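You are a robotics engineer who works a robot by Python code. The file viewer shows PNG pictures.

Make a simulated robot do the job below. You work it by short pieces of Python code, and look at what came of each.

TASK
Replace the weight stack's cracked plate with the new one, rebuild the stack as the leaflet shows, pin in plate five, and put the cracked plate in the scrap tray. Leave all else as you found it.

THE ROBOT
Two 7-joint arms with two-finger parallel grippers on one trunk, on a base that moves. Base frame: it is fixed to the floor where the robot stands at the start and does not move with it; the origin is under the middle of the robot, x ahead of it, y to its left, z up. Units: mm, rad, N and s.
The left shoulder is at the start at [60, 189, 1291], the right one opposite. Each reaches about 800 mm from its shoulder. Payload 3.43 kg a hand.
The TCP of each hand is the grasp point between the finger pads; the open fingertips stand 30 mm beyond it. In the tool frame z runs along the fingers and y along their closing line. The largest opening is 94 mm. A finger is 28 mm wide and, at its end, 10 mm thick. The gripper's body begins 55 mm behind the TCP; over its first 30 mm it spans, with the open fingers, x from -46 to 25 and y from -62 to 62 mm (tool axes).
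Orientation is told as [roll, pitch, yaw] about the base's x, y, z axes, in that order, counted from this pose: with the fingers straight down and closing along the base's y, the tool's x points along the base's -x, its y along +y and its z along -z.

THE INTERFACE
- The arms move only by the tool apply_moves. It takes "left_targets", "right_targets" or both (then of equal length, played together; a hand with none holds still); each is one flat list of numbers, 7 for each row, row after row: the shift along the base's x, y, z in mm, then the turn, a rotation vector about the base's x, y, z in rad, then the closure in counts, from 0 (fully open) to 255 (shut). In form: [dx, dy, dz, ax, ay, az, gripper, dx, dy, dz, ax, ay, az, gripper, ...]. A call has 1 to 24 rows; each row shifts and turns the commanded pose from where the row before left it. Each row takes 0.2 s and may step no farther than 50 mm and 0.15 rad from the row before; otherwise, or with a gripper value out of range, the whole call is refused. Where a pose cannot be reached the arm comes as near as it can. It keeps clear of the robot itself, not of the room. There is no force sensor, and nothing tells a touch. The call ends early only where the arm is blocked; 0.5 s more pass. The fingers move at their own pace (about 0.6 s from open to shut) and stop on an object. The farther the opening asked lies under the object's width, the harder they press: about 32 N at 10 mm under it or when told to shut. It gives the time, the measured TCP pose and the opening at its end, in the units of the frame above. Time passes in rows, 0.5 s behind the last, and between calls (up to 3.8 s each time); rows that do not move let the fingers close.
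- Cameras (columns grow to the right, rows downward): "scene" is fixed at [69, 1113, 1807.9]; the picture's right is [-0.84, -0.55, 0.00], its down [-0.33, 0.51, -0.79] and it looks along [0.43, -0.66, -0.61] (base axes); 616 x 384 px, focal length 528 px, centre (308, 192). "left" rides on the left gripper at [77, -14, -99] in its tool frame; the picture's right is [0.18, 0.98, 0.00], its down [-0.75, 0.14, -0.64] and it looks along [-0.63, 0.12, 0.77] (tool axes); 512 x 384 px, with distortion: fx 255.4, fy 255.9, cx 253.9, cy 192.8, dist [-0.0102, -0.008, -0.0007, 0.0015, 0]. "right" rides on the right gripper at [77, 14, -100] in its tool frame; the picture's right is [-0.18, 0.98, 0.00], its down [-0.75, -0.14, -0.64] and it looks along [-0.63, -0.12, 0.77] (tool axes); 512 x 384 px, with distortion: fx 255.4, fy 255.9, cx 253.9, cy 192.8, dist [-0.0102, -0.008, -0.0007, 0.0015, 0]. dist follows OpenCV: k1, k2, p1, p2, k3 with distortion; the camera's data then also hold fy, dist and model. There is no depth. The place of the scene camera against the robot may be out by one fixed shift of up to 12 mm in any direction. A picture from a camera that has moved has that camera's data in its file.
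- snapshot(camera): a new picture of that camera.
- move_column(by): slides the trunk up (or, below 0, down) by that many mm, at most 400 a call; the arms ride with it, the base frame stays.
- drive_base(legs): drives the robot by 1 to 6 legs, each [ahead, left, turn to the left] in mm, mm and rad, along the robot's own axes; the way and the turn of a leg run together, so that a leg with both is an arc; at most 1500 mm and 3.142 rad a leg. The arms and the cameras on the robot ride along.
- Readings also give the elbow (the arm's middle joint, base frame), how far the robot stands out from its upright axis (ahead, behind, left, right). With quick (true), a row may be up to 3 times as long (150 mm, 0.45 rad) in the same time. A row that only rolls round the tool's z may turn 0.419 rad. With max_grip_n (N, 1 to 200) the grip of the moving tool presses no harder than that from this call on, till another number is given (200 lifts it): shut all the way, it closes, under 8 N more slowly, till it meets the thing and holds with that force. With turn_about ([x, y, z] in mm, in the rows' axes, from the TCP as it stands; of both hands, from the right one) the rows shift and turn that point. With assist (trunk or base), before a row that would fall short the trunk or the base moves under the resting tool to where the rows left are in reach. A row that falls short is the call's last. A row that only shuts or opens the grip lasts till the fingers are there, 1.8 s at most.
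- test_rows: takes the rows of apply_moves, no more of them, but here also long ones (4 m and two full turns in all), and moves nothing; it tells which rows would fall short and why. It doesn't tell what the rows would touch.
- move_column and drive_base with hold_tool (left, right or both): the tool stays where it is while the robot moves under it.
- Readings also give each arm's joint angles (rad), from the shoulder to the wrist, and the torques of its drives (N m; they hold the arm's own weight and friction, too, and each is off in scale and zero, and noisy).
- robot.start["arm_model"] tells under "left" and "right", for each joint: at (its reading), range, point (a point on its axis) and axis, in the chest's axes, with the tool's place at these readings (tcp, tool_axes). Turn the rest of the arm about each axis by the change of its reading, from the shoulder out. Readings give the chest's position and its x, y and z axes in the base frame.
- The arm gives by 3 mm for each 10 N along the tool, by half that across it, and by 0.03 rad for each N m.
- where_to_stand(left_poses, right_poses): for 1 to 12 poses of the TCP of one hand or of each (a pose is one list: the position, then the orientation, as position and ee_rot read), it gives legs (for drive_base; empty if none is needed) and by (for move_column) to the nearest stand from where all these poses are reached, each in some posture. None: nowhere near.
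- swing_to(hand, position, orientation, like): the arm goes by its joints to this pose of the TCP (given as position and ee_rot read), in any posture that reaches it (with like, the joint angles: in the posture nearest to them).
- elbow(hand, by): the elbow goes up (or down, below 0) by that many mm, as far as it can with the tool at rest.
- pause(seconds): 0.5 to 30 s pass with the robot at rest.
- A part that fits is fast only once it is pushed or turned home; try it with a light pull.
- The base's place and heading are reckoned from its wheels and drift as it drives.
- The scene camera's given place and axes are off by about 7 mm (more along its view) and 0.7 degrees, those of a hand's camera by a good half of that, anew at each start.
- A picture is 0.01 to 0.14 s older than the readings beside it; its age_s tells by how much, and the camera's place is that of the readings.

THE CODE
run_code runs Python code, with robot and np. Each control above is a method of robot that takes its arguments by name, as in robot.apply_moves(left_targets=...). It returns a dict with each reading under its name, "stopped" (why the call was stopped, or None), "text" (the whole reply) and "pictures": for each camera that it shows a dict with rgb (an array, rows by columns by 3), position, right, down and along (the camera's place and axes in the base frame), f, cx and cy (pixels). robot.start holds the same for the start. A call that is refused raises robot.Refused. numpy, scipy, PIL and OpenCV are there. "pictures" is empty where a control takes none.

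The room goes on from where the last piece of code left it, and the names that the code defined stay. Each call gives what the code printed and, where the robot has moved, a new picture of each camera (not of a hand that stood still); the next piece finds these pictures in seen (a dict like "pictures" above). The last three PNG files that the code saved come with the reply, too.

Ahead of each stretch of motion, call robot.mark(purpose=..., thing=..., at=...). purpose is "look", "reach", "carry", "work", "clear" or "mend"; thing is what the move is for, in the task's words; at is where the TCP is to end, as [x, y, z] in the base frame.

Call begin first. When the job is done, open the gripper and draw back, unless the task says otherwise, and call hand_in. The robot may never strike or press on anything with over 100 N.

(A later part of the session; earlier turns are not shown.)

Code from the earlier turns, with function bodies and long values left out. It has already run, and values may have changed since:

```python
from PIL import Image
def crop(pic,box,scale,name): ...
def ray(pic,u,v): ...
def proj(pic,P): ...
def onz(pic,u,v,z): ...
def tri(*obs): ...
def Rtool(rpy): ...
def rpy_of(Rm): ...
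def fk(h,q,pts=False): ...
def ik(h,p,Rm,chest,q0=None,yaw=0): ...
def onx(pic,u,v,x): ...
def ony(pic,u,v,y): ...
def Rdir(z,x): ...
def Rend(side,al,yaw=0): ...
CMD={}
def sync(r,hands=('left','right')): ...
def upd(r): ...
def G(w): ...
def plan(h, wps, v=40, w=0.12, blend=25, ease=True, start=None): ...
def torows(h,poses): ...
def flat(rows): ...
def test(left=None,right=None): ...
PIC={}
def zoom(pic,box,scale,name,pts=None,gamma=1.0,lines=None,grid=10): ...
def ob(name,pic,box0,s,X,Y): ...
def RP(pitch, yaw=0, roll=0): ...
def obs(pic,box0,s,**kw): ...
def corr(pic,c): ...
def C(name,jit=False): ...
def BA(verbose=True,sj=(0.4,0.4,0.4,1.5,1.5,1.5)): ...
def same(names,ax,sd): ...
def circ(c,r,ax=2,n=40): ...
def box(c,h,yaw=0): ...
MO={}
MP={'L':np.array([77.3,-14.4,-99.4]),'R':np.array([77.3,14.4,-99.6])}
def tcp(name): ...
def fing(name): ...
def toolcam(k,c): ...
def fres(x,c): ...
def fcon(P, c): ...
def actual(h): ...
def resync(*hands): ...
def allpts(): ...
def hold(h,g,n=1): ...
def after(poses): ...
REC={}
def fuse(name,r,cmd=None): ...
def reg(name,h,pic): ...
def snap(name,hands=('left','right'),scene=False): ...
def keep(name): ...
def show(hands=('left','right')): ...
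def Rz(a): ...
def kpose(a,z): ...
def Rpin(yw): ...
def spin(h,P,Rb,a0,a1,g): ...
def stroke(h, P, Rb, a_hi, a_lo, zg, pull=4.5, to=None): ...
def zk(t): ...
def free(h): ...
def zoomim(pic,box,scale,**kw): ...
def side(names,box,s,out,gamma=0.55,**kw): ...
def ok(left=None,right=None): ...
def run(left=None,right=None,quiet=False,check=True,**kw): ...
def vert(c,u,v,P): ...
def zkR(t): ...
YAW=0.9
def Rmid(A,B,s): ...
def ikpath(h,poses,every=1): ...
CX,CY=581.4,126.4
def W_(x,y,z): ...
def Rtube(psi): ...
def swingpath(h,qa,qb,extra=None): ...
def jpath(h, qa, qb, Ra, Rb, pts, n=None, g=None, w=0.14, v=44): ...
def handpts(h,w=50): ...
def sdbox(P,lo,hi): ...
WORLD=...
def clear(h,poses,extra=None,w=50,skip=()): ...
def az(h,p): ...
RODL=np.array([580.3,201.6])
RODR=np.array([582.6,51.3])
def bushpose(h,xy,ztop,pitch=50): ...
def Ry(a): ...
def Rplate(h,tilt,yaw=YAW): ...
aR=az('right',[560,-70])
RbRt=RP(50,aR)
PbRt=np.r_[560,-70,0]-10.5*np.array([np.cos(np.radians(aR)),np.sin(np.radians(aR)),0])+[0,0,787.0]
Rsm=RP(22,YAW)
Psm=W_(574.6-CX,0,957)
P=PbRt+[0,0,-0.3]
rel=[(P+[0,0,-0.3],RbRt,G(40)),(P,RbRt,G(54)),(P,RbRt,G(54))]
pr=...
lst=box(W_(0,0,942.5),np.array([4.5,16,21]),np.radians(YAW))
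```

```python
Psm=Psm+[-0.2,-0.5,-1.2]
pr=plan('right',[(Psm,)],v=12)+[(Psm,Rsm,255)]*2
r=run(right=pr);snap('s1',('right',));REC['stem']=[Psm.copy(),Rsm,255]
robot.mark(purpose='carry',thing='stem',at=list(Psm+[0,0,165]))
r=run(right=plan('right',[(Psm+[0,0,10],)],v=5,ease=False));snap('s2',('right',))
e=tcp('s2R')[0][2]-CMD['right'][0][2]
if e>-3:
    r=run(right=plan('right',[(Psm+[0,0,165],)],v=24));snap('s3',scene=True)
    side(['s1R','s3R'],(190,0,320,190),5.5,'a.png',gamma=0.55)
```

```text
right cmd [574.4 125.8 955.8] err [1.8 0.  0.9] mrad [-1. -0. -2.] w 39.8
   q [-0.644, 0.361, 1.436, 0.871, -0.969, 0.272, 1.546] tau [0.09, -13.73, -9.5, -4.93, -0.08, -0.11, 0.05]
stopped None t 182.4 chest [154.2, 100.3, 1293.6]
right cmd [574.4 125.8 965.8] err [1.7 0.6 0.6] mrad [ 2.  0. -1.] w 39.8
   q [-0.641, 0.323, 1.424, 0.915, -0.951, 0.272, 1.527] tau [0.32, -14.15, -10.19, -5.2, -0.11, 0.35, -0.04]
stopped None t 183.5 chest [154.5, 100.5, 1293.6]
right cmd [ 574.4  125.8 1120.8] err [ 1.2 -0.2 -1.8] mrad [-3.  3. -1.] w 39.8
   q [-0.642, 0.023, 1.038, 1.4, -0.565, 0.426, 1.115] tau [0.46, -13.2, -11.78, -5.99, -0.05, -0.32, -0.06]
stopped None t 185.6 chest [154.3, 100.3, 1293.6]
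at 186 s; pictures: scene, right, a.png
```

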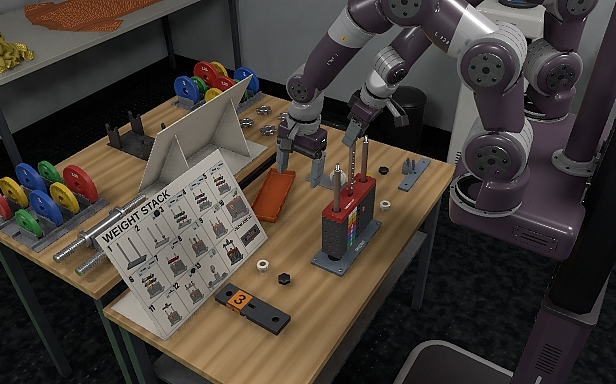

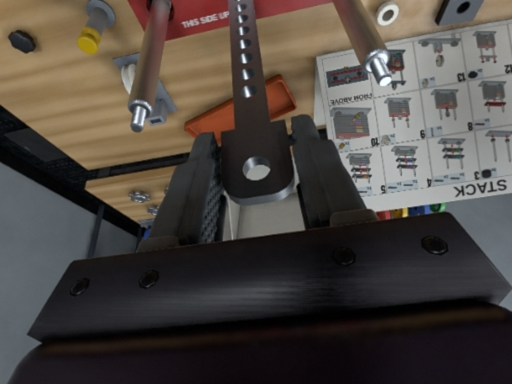

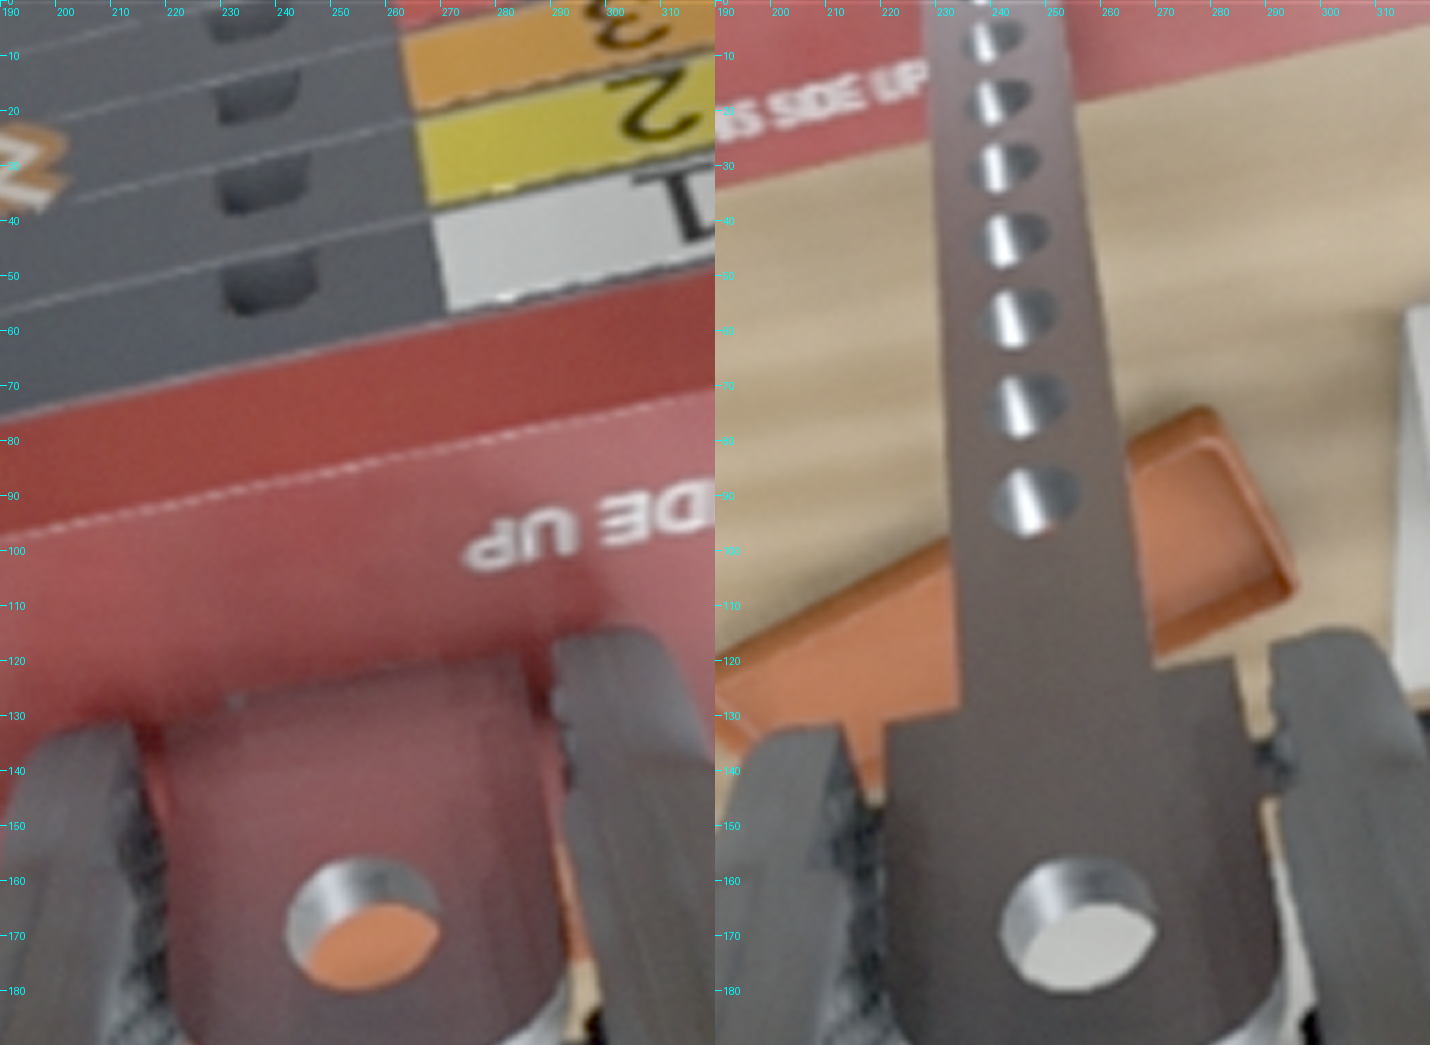

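```python
dz=tcp('s3R')[0][2]-tcp('s1R')[0][2];print(dz)
lst=box(W_(0,0,921.3+dz-73),np.array([4,10,73]),np.radians(YAW))
W=Image.new('RGB',(1500,1000))
W.paste(zoomim(C('s3S'),(335,130,375,205),13,gamma=0.7),(0,0));W.paste(zoomim(C('s3S'),(335,130,375,205),13,gamma=0.7,lines=lst),(520,0))
W.paste(zoomim(C('s3L'),(185,150,235,235),9,gamma=0.7),(1045,0));W.save('a.png')
zoom(C('s3R'),(190,0,320,190),5.5,'b.png',gamma=0.55,lines=lst,pts=[W_(-4,0,dz+905.5-16*n+4.7) for n in range(1,9)])
```

```text
162.3284636552345
at 186 s; pictures: a.png, b.png
```

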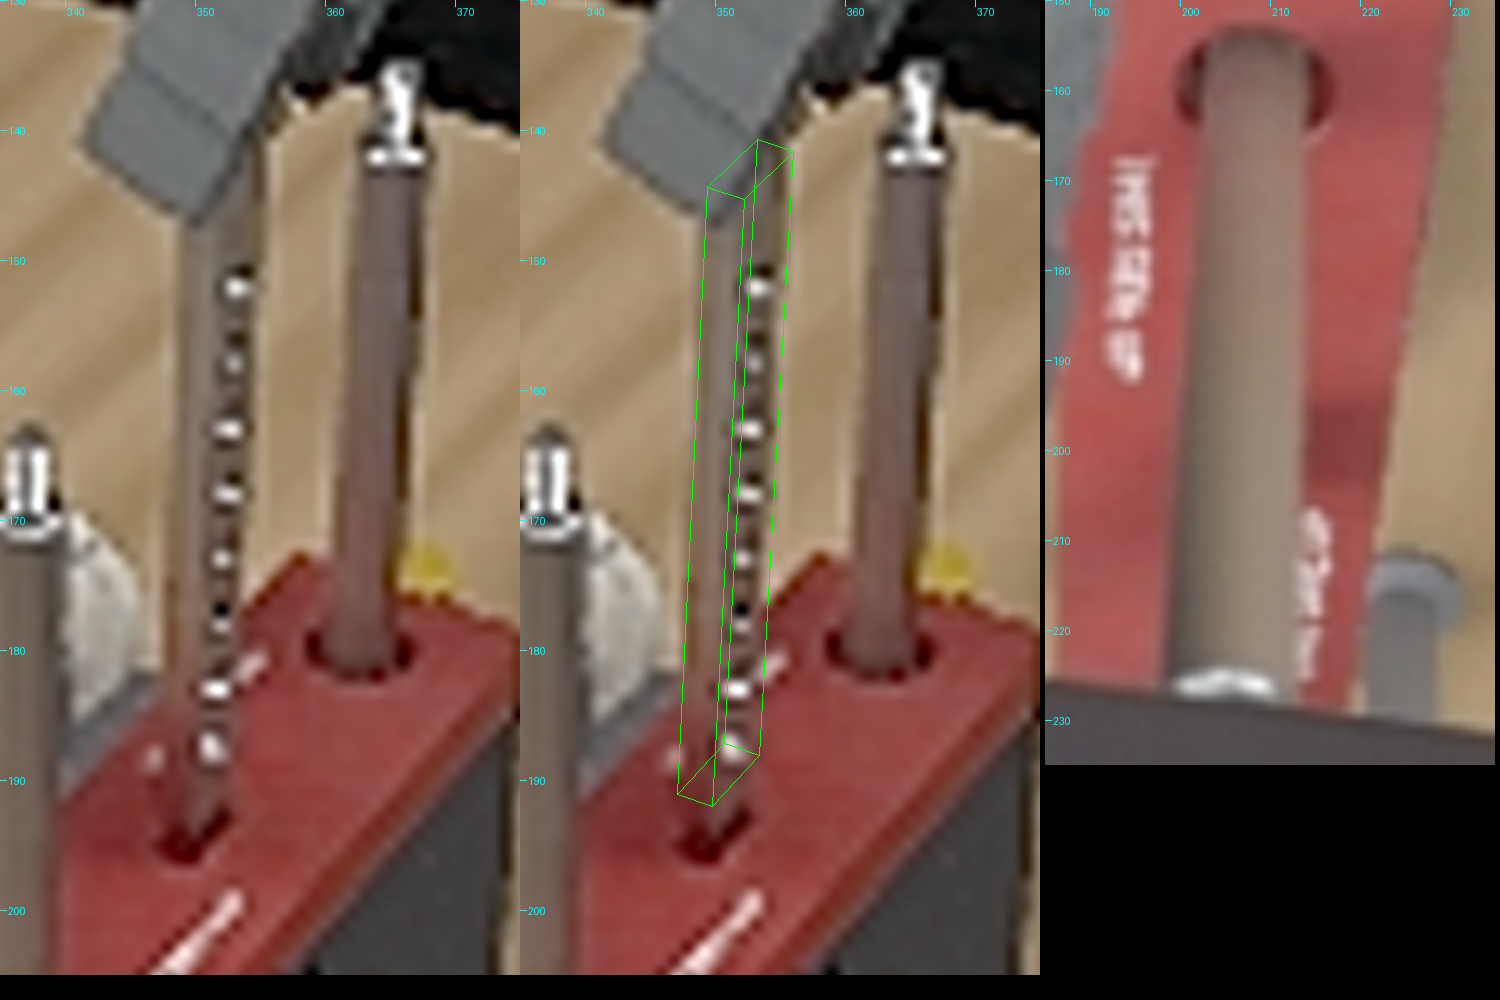

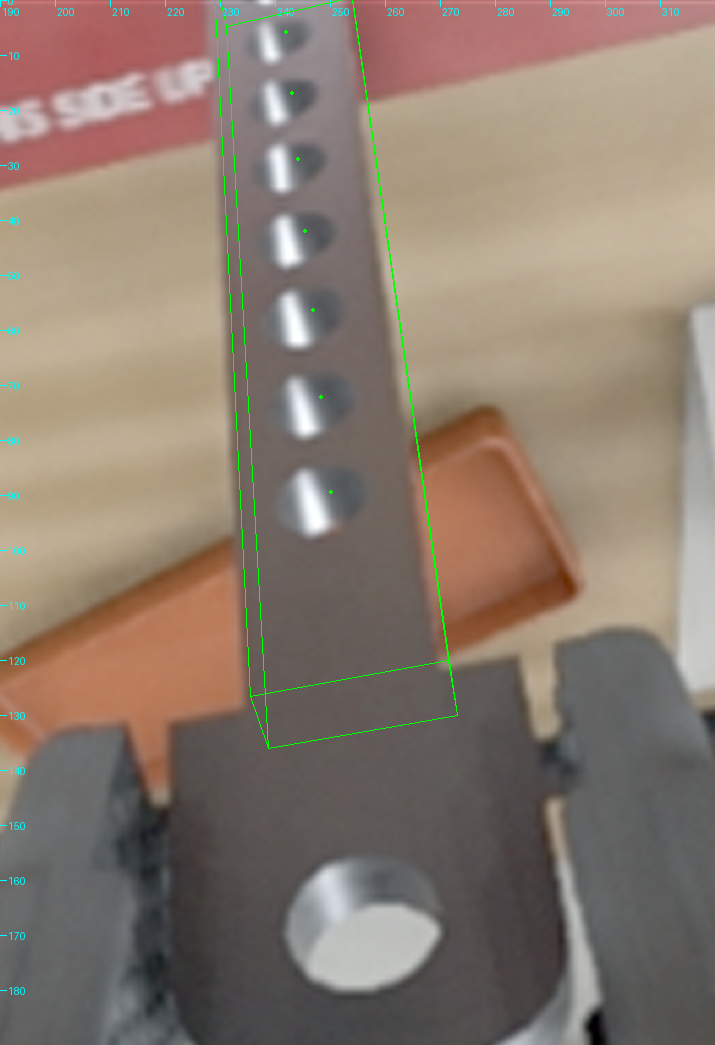

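```python
c=C('t0R');print([onz(c,290+X/5.5,Y/5.5,796.1).round(1) for X,Y in((827,584),(869,562),(963,651),(912,675))])
WORLD.pop('stem')
p,Rm=tcp('s1R');stemT=lambda d,x=0,y=0:Rm.T@(W_(x,y,921.3-d)-p)
STP=np.array([stemT(d,x,y) for d in(0,40,80,120,160) for x in(-4,4) for y in(-10,10)]);stTip=stemT(158);print(stTip)
pr=plan('right',[(Psm+[0,0,190],),(Psm+[95,0,190],),([740,10,1100],),([768,-52,1035],)],v=36,blend=22)
clear('right',pr,extra=STP,w=40)
robot.mark(purpose='carry',thing='stem',at=[820,-94,945])
r=run(right=pr);snap('s4',scene=True)
p,Rm=tcp('s4R');lst=[np.array([p+Rm@v for v in(STP[i],STP[16+i])]) for i in range(4)]
lsk=box(np.array([825.1,-94,796.1]),np.array([5,11,0]),np.radians(1))
zoom(C('s4R'),(160,0,300,140),7,'a.png',gamma=0.6,lines=lsk+lst)
W=Image.new('RGB',(1500,900));W.paste(zoomim(C('s4S'),(295,110,345,185),12,gamma=0.7,lines=lst+lsk),(0,0));W.paste(zoomim(C('s4S'),(295,110,345,185),12,gamma=0.7),(620,0));W.save('b.png')
```

```text
[array([820.7, -84.9, 796.1]), array([828.8, -84.8, 796.1]), array([ 828.8, -105.6,  796.1]), array([ 819.6, -105.3,  796.1])]
[ 67.68   0.66 181.22]
clearance {'plates': (20.0, 1), 'pulley': (35.4, 12)}
right cmd [ 768.  -52. 1035.] err [ 1.8 -1.2 -0.7] mrad [-3. -0. -1.] w 39.8
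   q [-0.073, 0.742, 0.682, 0.965, -0.066, 0.368, 0.117] tau [-0.06, -20.1, -12.01, -6.66, -0.02, -0.89, 0.02]
stopped None t 188.5 chest [154.9, 98.0, 1292.7]
at 188 s; pictures: scene, right, a.png, b.png
```

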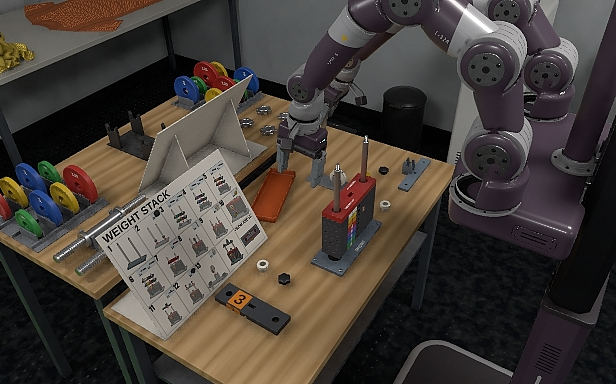

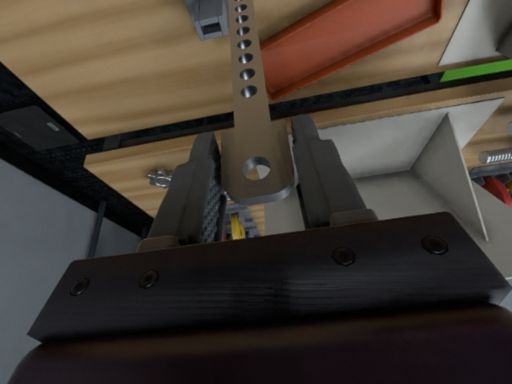

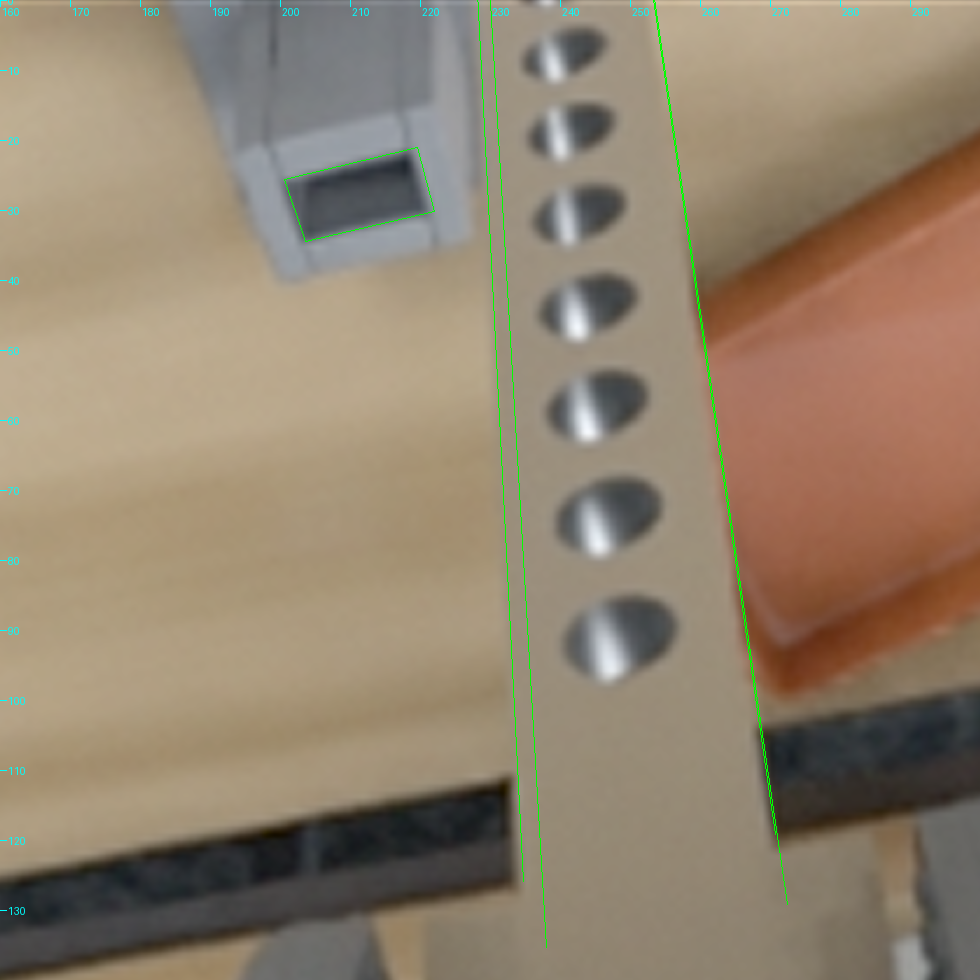

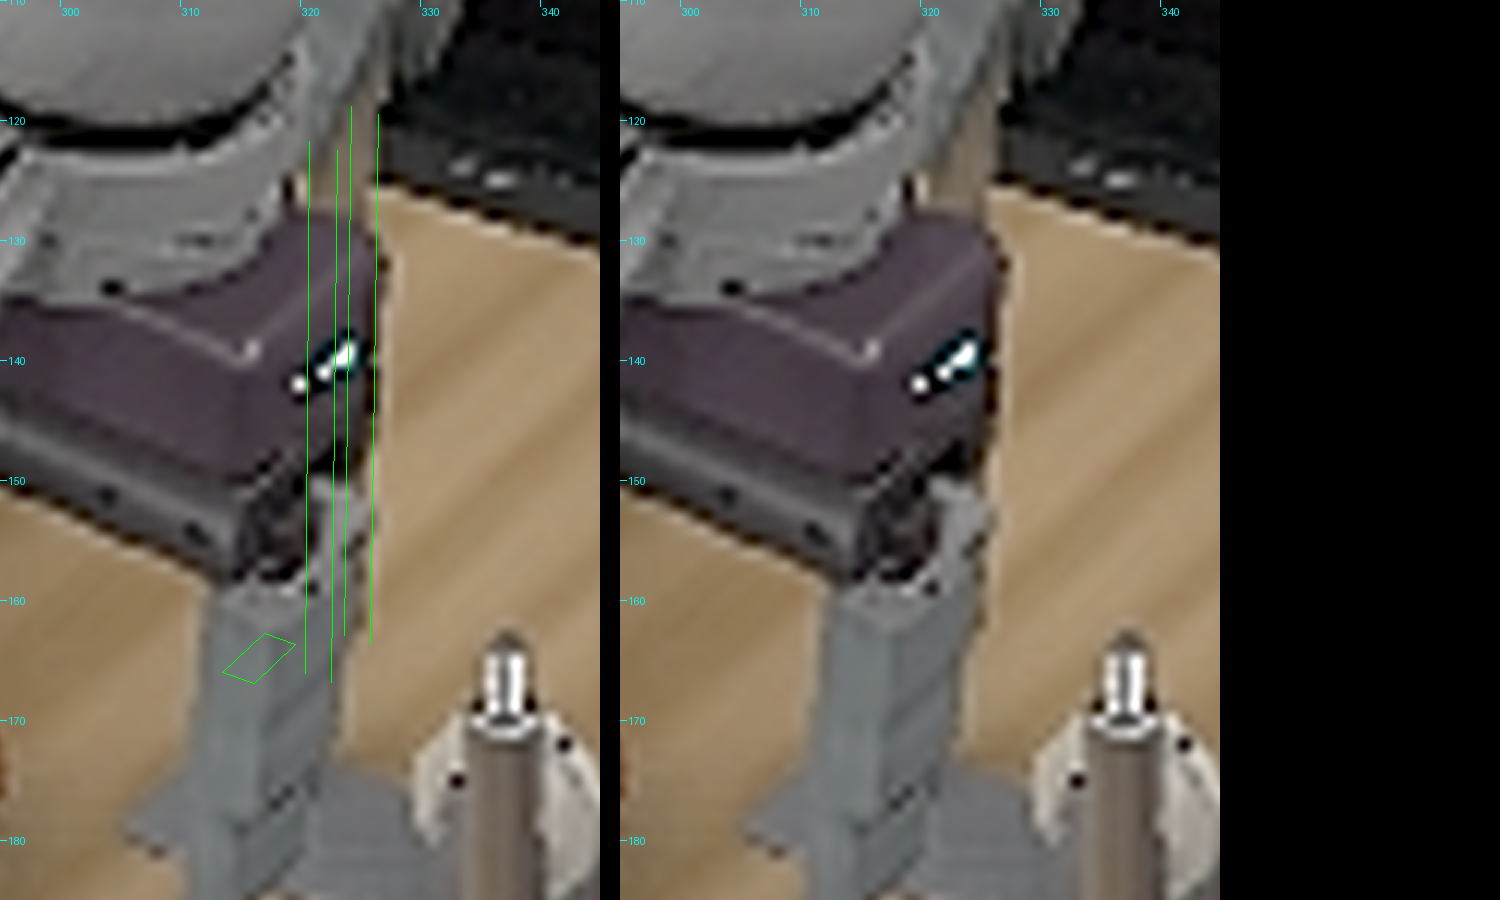

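```python
p,Rm=tcp('s4R');tipnow=p+Rm@stTip;print(tipnow)
Psk=CMD['right'][0]+np.array([825.2,-94.3,806])-tipnow
pr=plan('right',[(Psk+[0,0,14],),(Psk,)],v=22,blend=12)
TILT=6.5;Rpl=Rplate('left',TILT)
pl=plan('left',[([CX-3,CY,1125],Rpl,G(76))],v=40)
robot.mark(purpose='carry',thing='stem',at=list(Psk))
r=run(left=pl,right=pr);snap('s5',scene=True)
p,Rm=tcp('s5R');print(p+Rm@stTip);lst=[np.array([p+Rm@v for v in(STP[i],STP[16+i])]) for i in range(4)]
W=Image.new('RGB',(1500,900));W.paste(zoomim(C('s5S'),(300,135,335,185),16,gamma=0.7,lines=lst+lsk),(0,0));W.paste(zoomim(C('s5S'),(300,135,335,185),16,gamma=0.7),(620,0));W.save('b.png')
```

```text
[775.02 -53.03 840.93]
left cmd [ 578.4  126.4 1125. ] err [ 0.6 -0.6  0.5] mrad [-1.  6.  5.] w 75.4
   q [-0.442, 0.288, 0.557, 1.646, -0.091, 0.552, -1.033] tau [-0.12, -12.82, -9.12, -4.02, -0.09, -0.09, -0.02]
right cmd [ 818.2  -93.3 1000.1] err [2.  0.2 0.9] mrad [-0.  0. -3.] w 39.8
   q [0.007, 1.061, 0.494, 0.709, 0.014, 0.494, -0.031] tau [0.12, -22.25, -12.55, -7.17, 0.06, -0.82, 0.0]
stopped None t 190.8 chest [155.8, 99.1, 1292.7]
[825.24 -92.37 807.58]
at 191 s; pictures: scene, right, left, b.png
```

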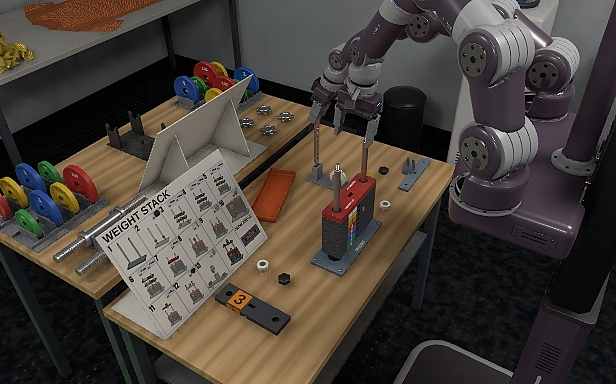

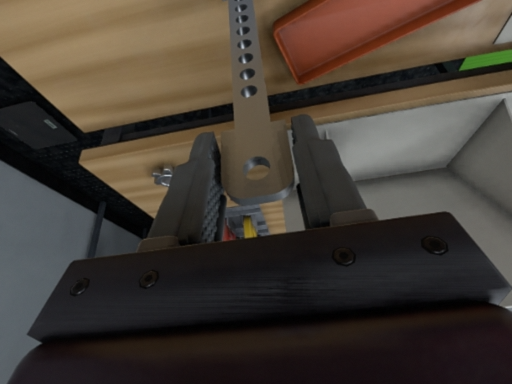

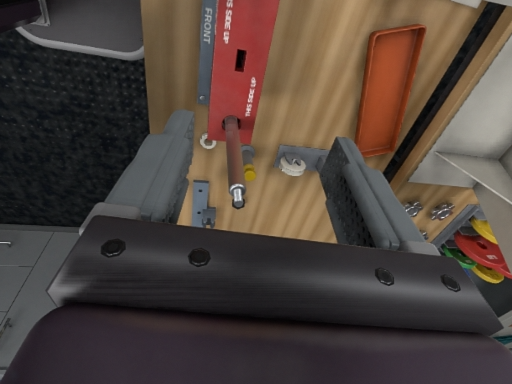

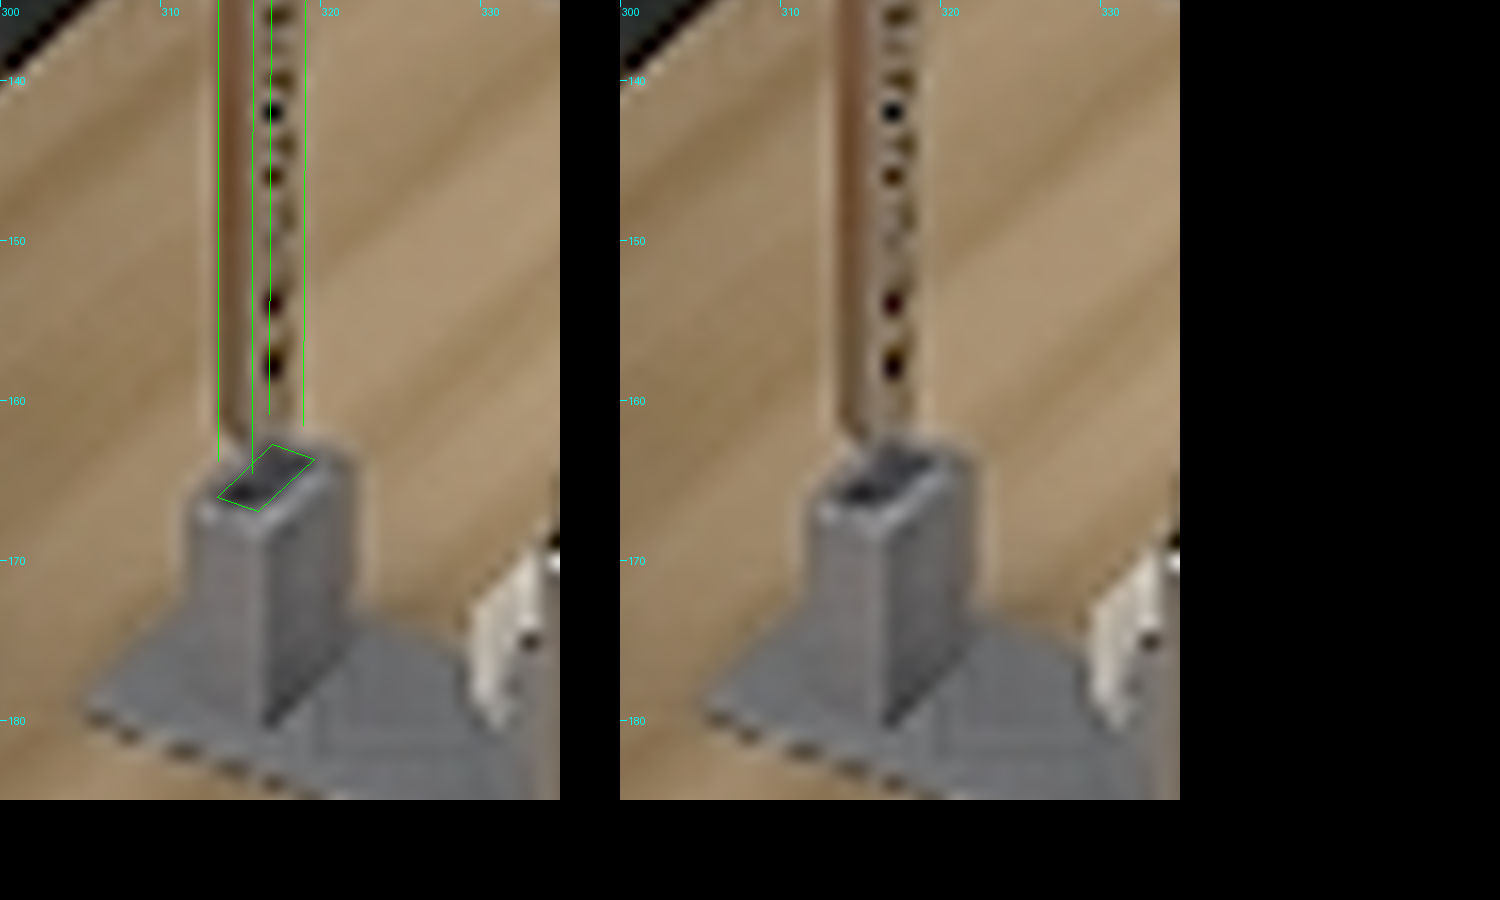

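```python
Psk=Psk+[0,-1.2,0]
r=run(right=plan('right',[(Psk+[0,0,-22],)],v=6));snap('s6',('right',))
e=tcp('s6R')[0][2]-CMD['right'][0][2]
if e<2.8:
    r=run(right=plan('right',[(Psk+[0,0,-59],)],v=10));snap('s7',('right',),scene=True)
    side(['s5R','s6R','s7R'],(210,0,300,190),5.5,'a.png',gamma=0.55)
```

```text
right cmd [818.2 -94.5 978.1] err [0.1 0.3 0.3] mrad [-1.  1. -2.] w 39.8
   q [0.009, 1.121, 0.487, 0.679, 0.016, 0.469, -0.035] tau [0.36, -23.04, -12.13, -7.34, 0.09, -1.05, -0.06]
stopped None t 192.1 chest [155.9, 99.2, 1292.7]
right cmd [818.2 -94.5 941.1] err [1.6 0.2 0. ] mrad [ 1.  2. -4.] w 39.8
   q [0.01, 1.25, 0.447, 0.607, 0.017, 0.454, -0.037] tau [0.33, -23.15, -12.06, -7.09, 0.11, -1.22, -0.04]
stopped None t 193.5 chest [155.8, 99.2, 1292.7]
at 193 s; pictures: scene, right, a.png
```

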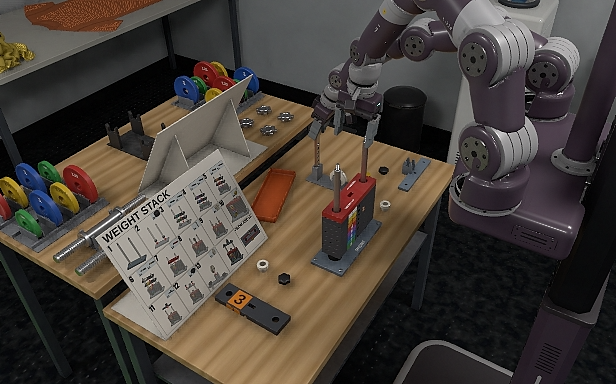

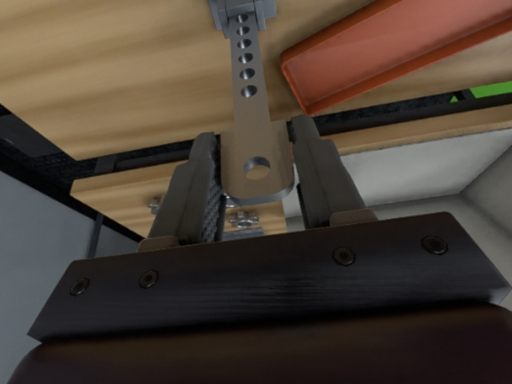

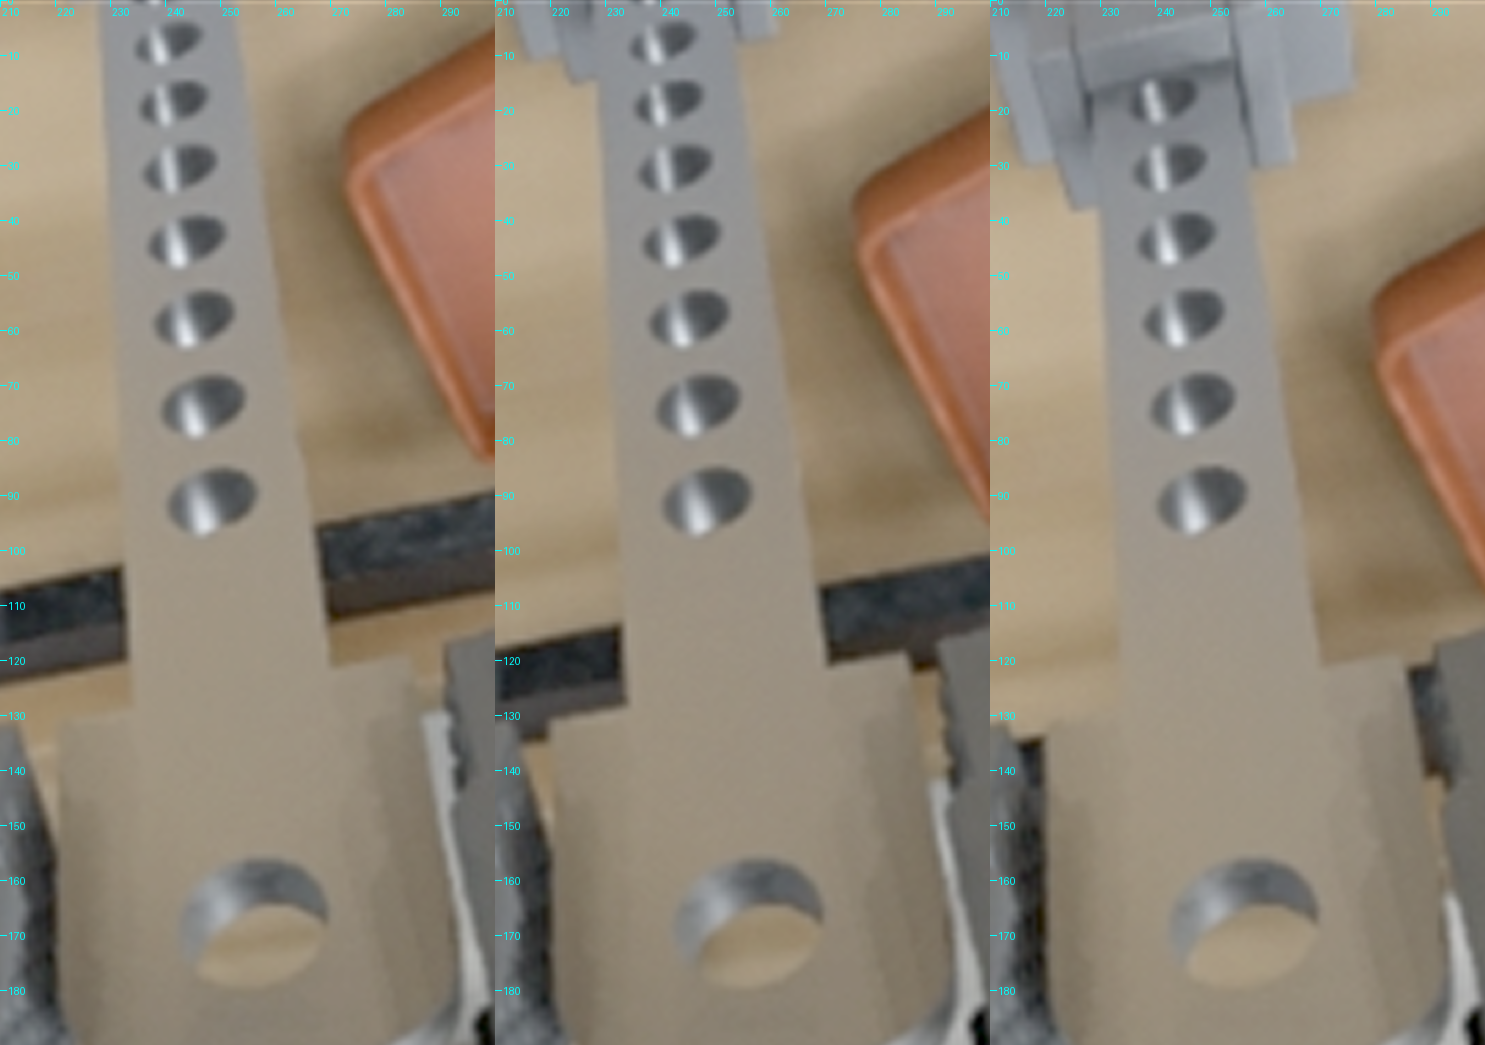

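```python
def cambox(name,hw=13,hh=13,back=26,front=2):
    p,Rm=tcp(name);k=name[-1];L=box(np.array([0,0,(front-back)/2]),np.array([hw,hh,(front+back)/2]))
    return [(MP[k]+l@MO[k].T)@Rm.T+p for l in L]
W=Image.new('RGB',(1500,1000))
for i,(s,l) in enumerate((('p1S','p1L'),('s4S','s4L'),('s5S','s5L'))):
    u,v=proj(C(s),PIC[l]['position']);b=(int(u)-28,int(v)-32,int(u)+22,int(v)+18)
    W.paste(zoomim(C(s),b,10,gamma=0.55),(500*i,0));W.paste(zoomim(C(s),b,10,gamma=0.55,lines=cambox(l)),(500*i,500))
W.save('a.png')
W=Image.new('RGB',(1500,1000))
for i,(s,l) in enumerate((('k11S','k11L'),('p9S','p9L'),('p8S','p8L'))):
    u,v=proj(C(s),PIC[l]['position']);b=(int(u)-28,int(v)-32,int(u)+22,int(v)+18)
    W.paste(zoomim(C(s),b,10,gamma=0.55),(500*i,0));W.paste(zoomim(C(s),b,10,gamma=0.55,lines=cambox(l)),(500*i,500))
W.save('b.png')
```

```text
at 193 s; pictures: a.png, b.png
```

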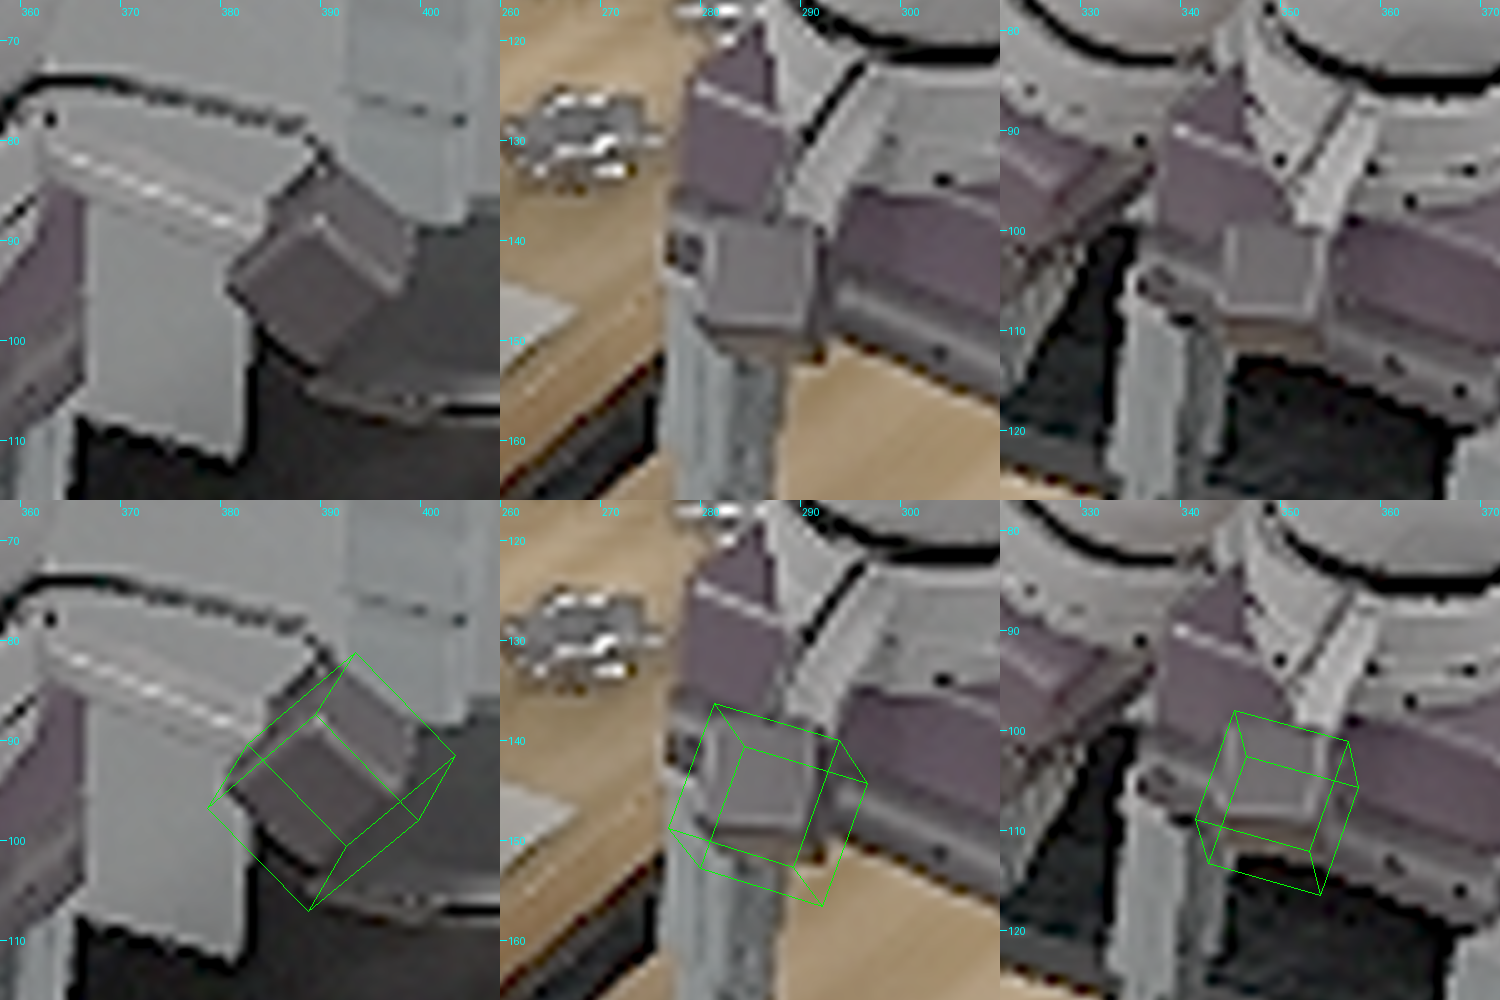

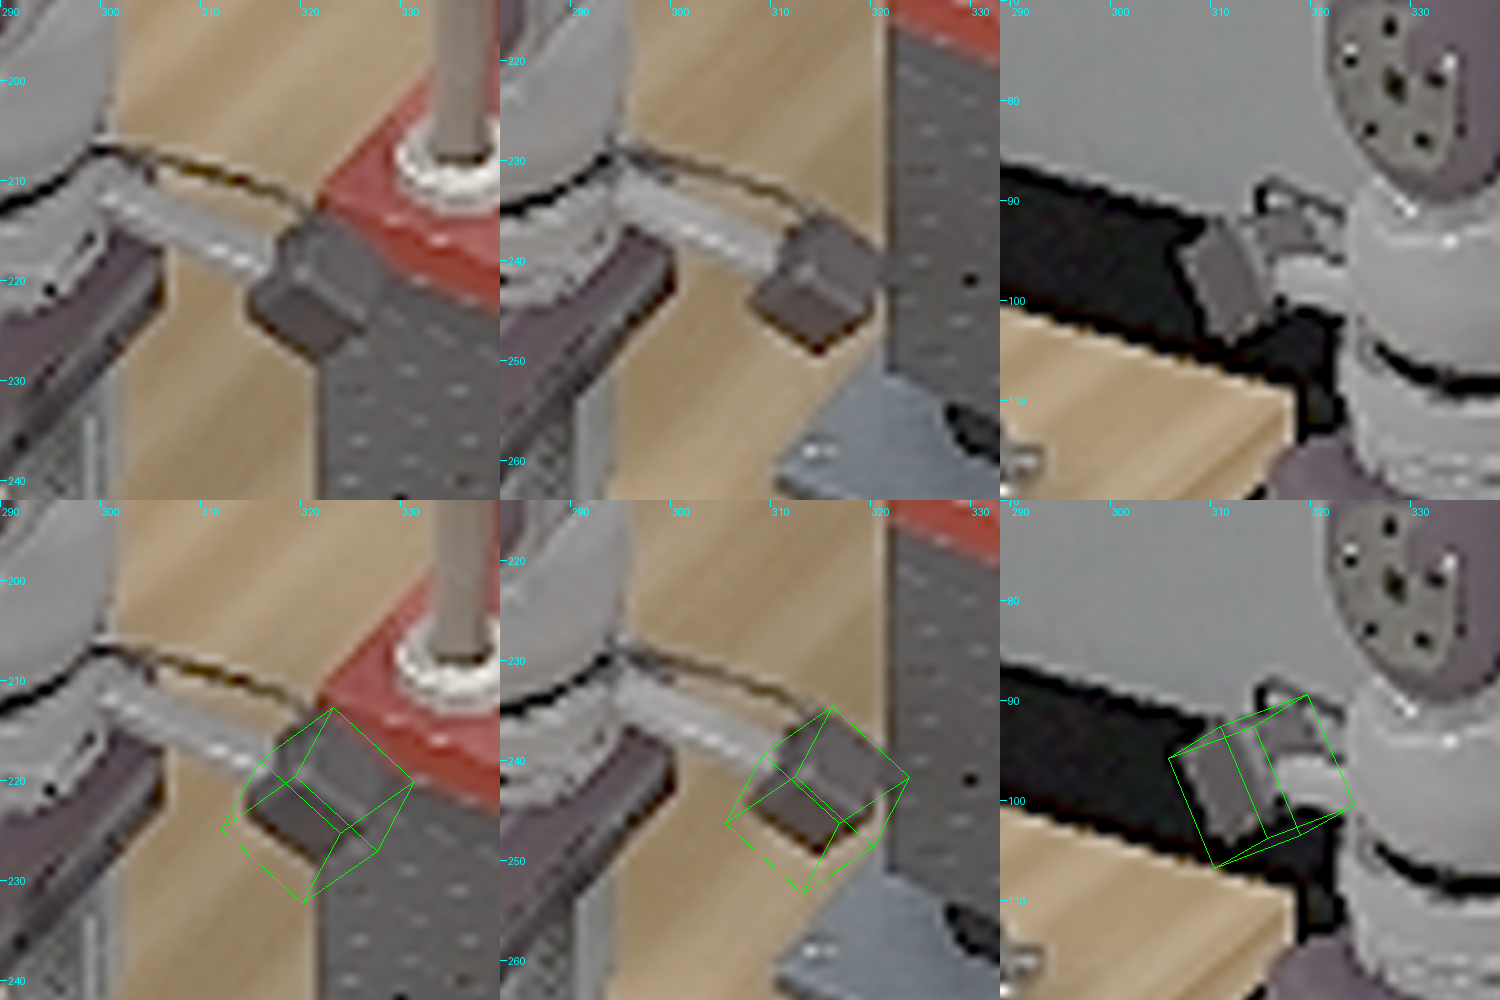

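```python
TILT=6.0;Rpl=Rplate('left',TILT)
def Pplate(zb): return W_(-2.66,0,zb+34.0)
Ptop=Pplate(905.3)
pl=plan('left',[(Ptop+[0,0,150],Rpl,G(76)),(Ptop+[0,0,60],)],v=30)
pl+=plan('left',[(Ptop+[0,0,22],)],v=12,start=after(pl))
pr=[(Psk+[0,0,-61],Rsm,255),(Psk+[0,0,-62.5],Rsm,255)]
robot.mark(purpose='reach',thing='top plate',at=list(Ptop))
r=run(left=pl,right=pr);snap('q0',scene=True)
def platelines(zt,c=None,yaw=None,rh=9):
    c=np.array([CX,CY]) if c is None else np.array(c[:2]);y=np.radians(YAW if yaw is None else yaw);Z=Rz(y);o=np.r_[c,zt]
    return box(o-[0,0,8],np.array([28,100,8]),y)+box(o,np.array([5,11,0]),y)[:1]+[circ(o+Z@[0,s*75,0],rh) for s in(-1,1)]
zoom(C('q0L'),(150,0,380,240),5.5,'a.png',gamma=0.6,lines=platelines(921.3,rh=12))
zoom(C('q0S'),(305,110,400,230),9,'b.png',gamma=0.6)
```

```text
left cmd [578.7 126.4 961.3] err [-2.1  1.  -0.2] mrad [-0.  2.  5.] w 75.4
   q [-0.442, 0.672, 0.714, 1.442, -0.213, 0.223, -0.904] tau [-0.1, -15.01, -8.31, -2.63, -0.11, -0.08, -0.01]
right cmd [818.2 -94.5 937.6] err [0.8 0.1 1.5] mrad [ 0.  0. -3.] w 39.8
   q [0.01, 1.257, 0.447, 0.606, 0.019, 0.447, -0.04] tau [0.35, -21.18, -11.5, -6.8, 0.03, -0.86, 0.01]
stopped None t 196.0 chest [155.8, 99.1, 1292.7]
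at 196 s; pictures: scene, right, left, a.png, b.png
```

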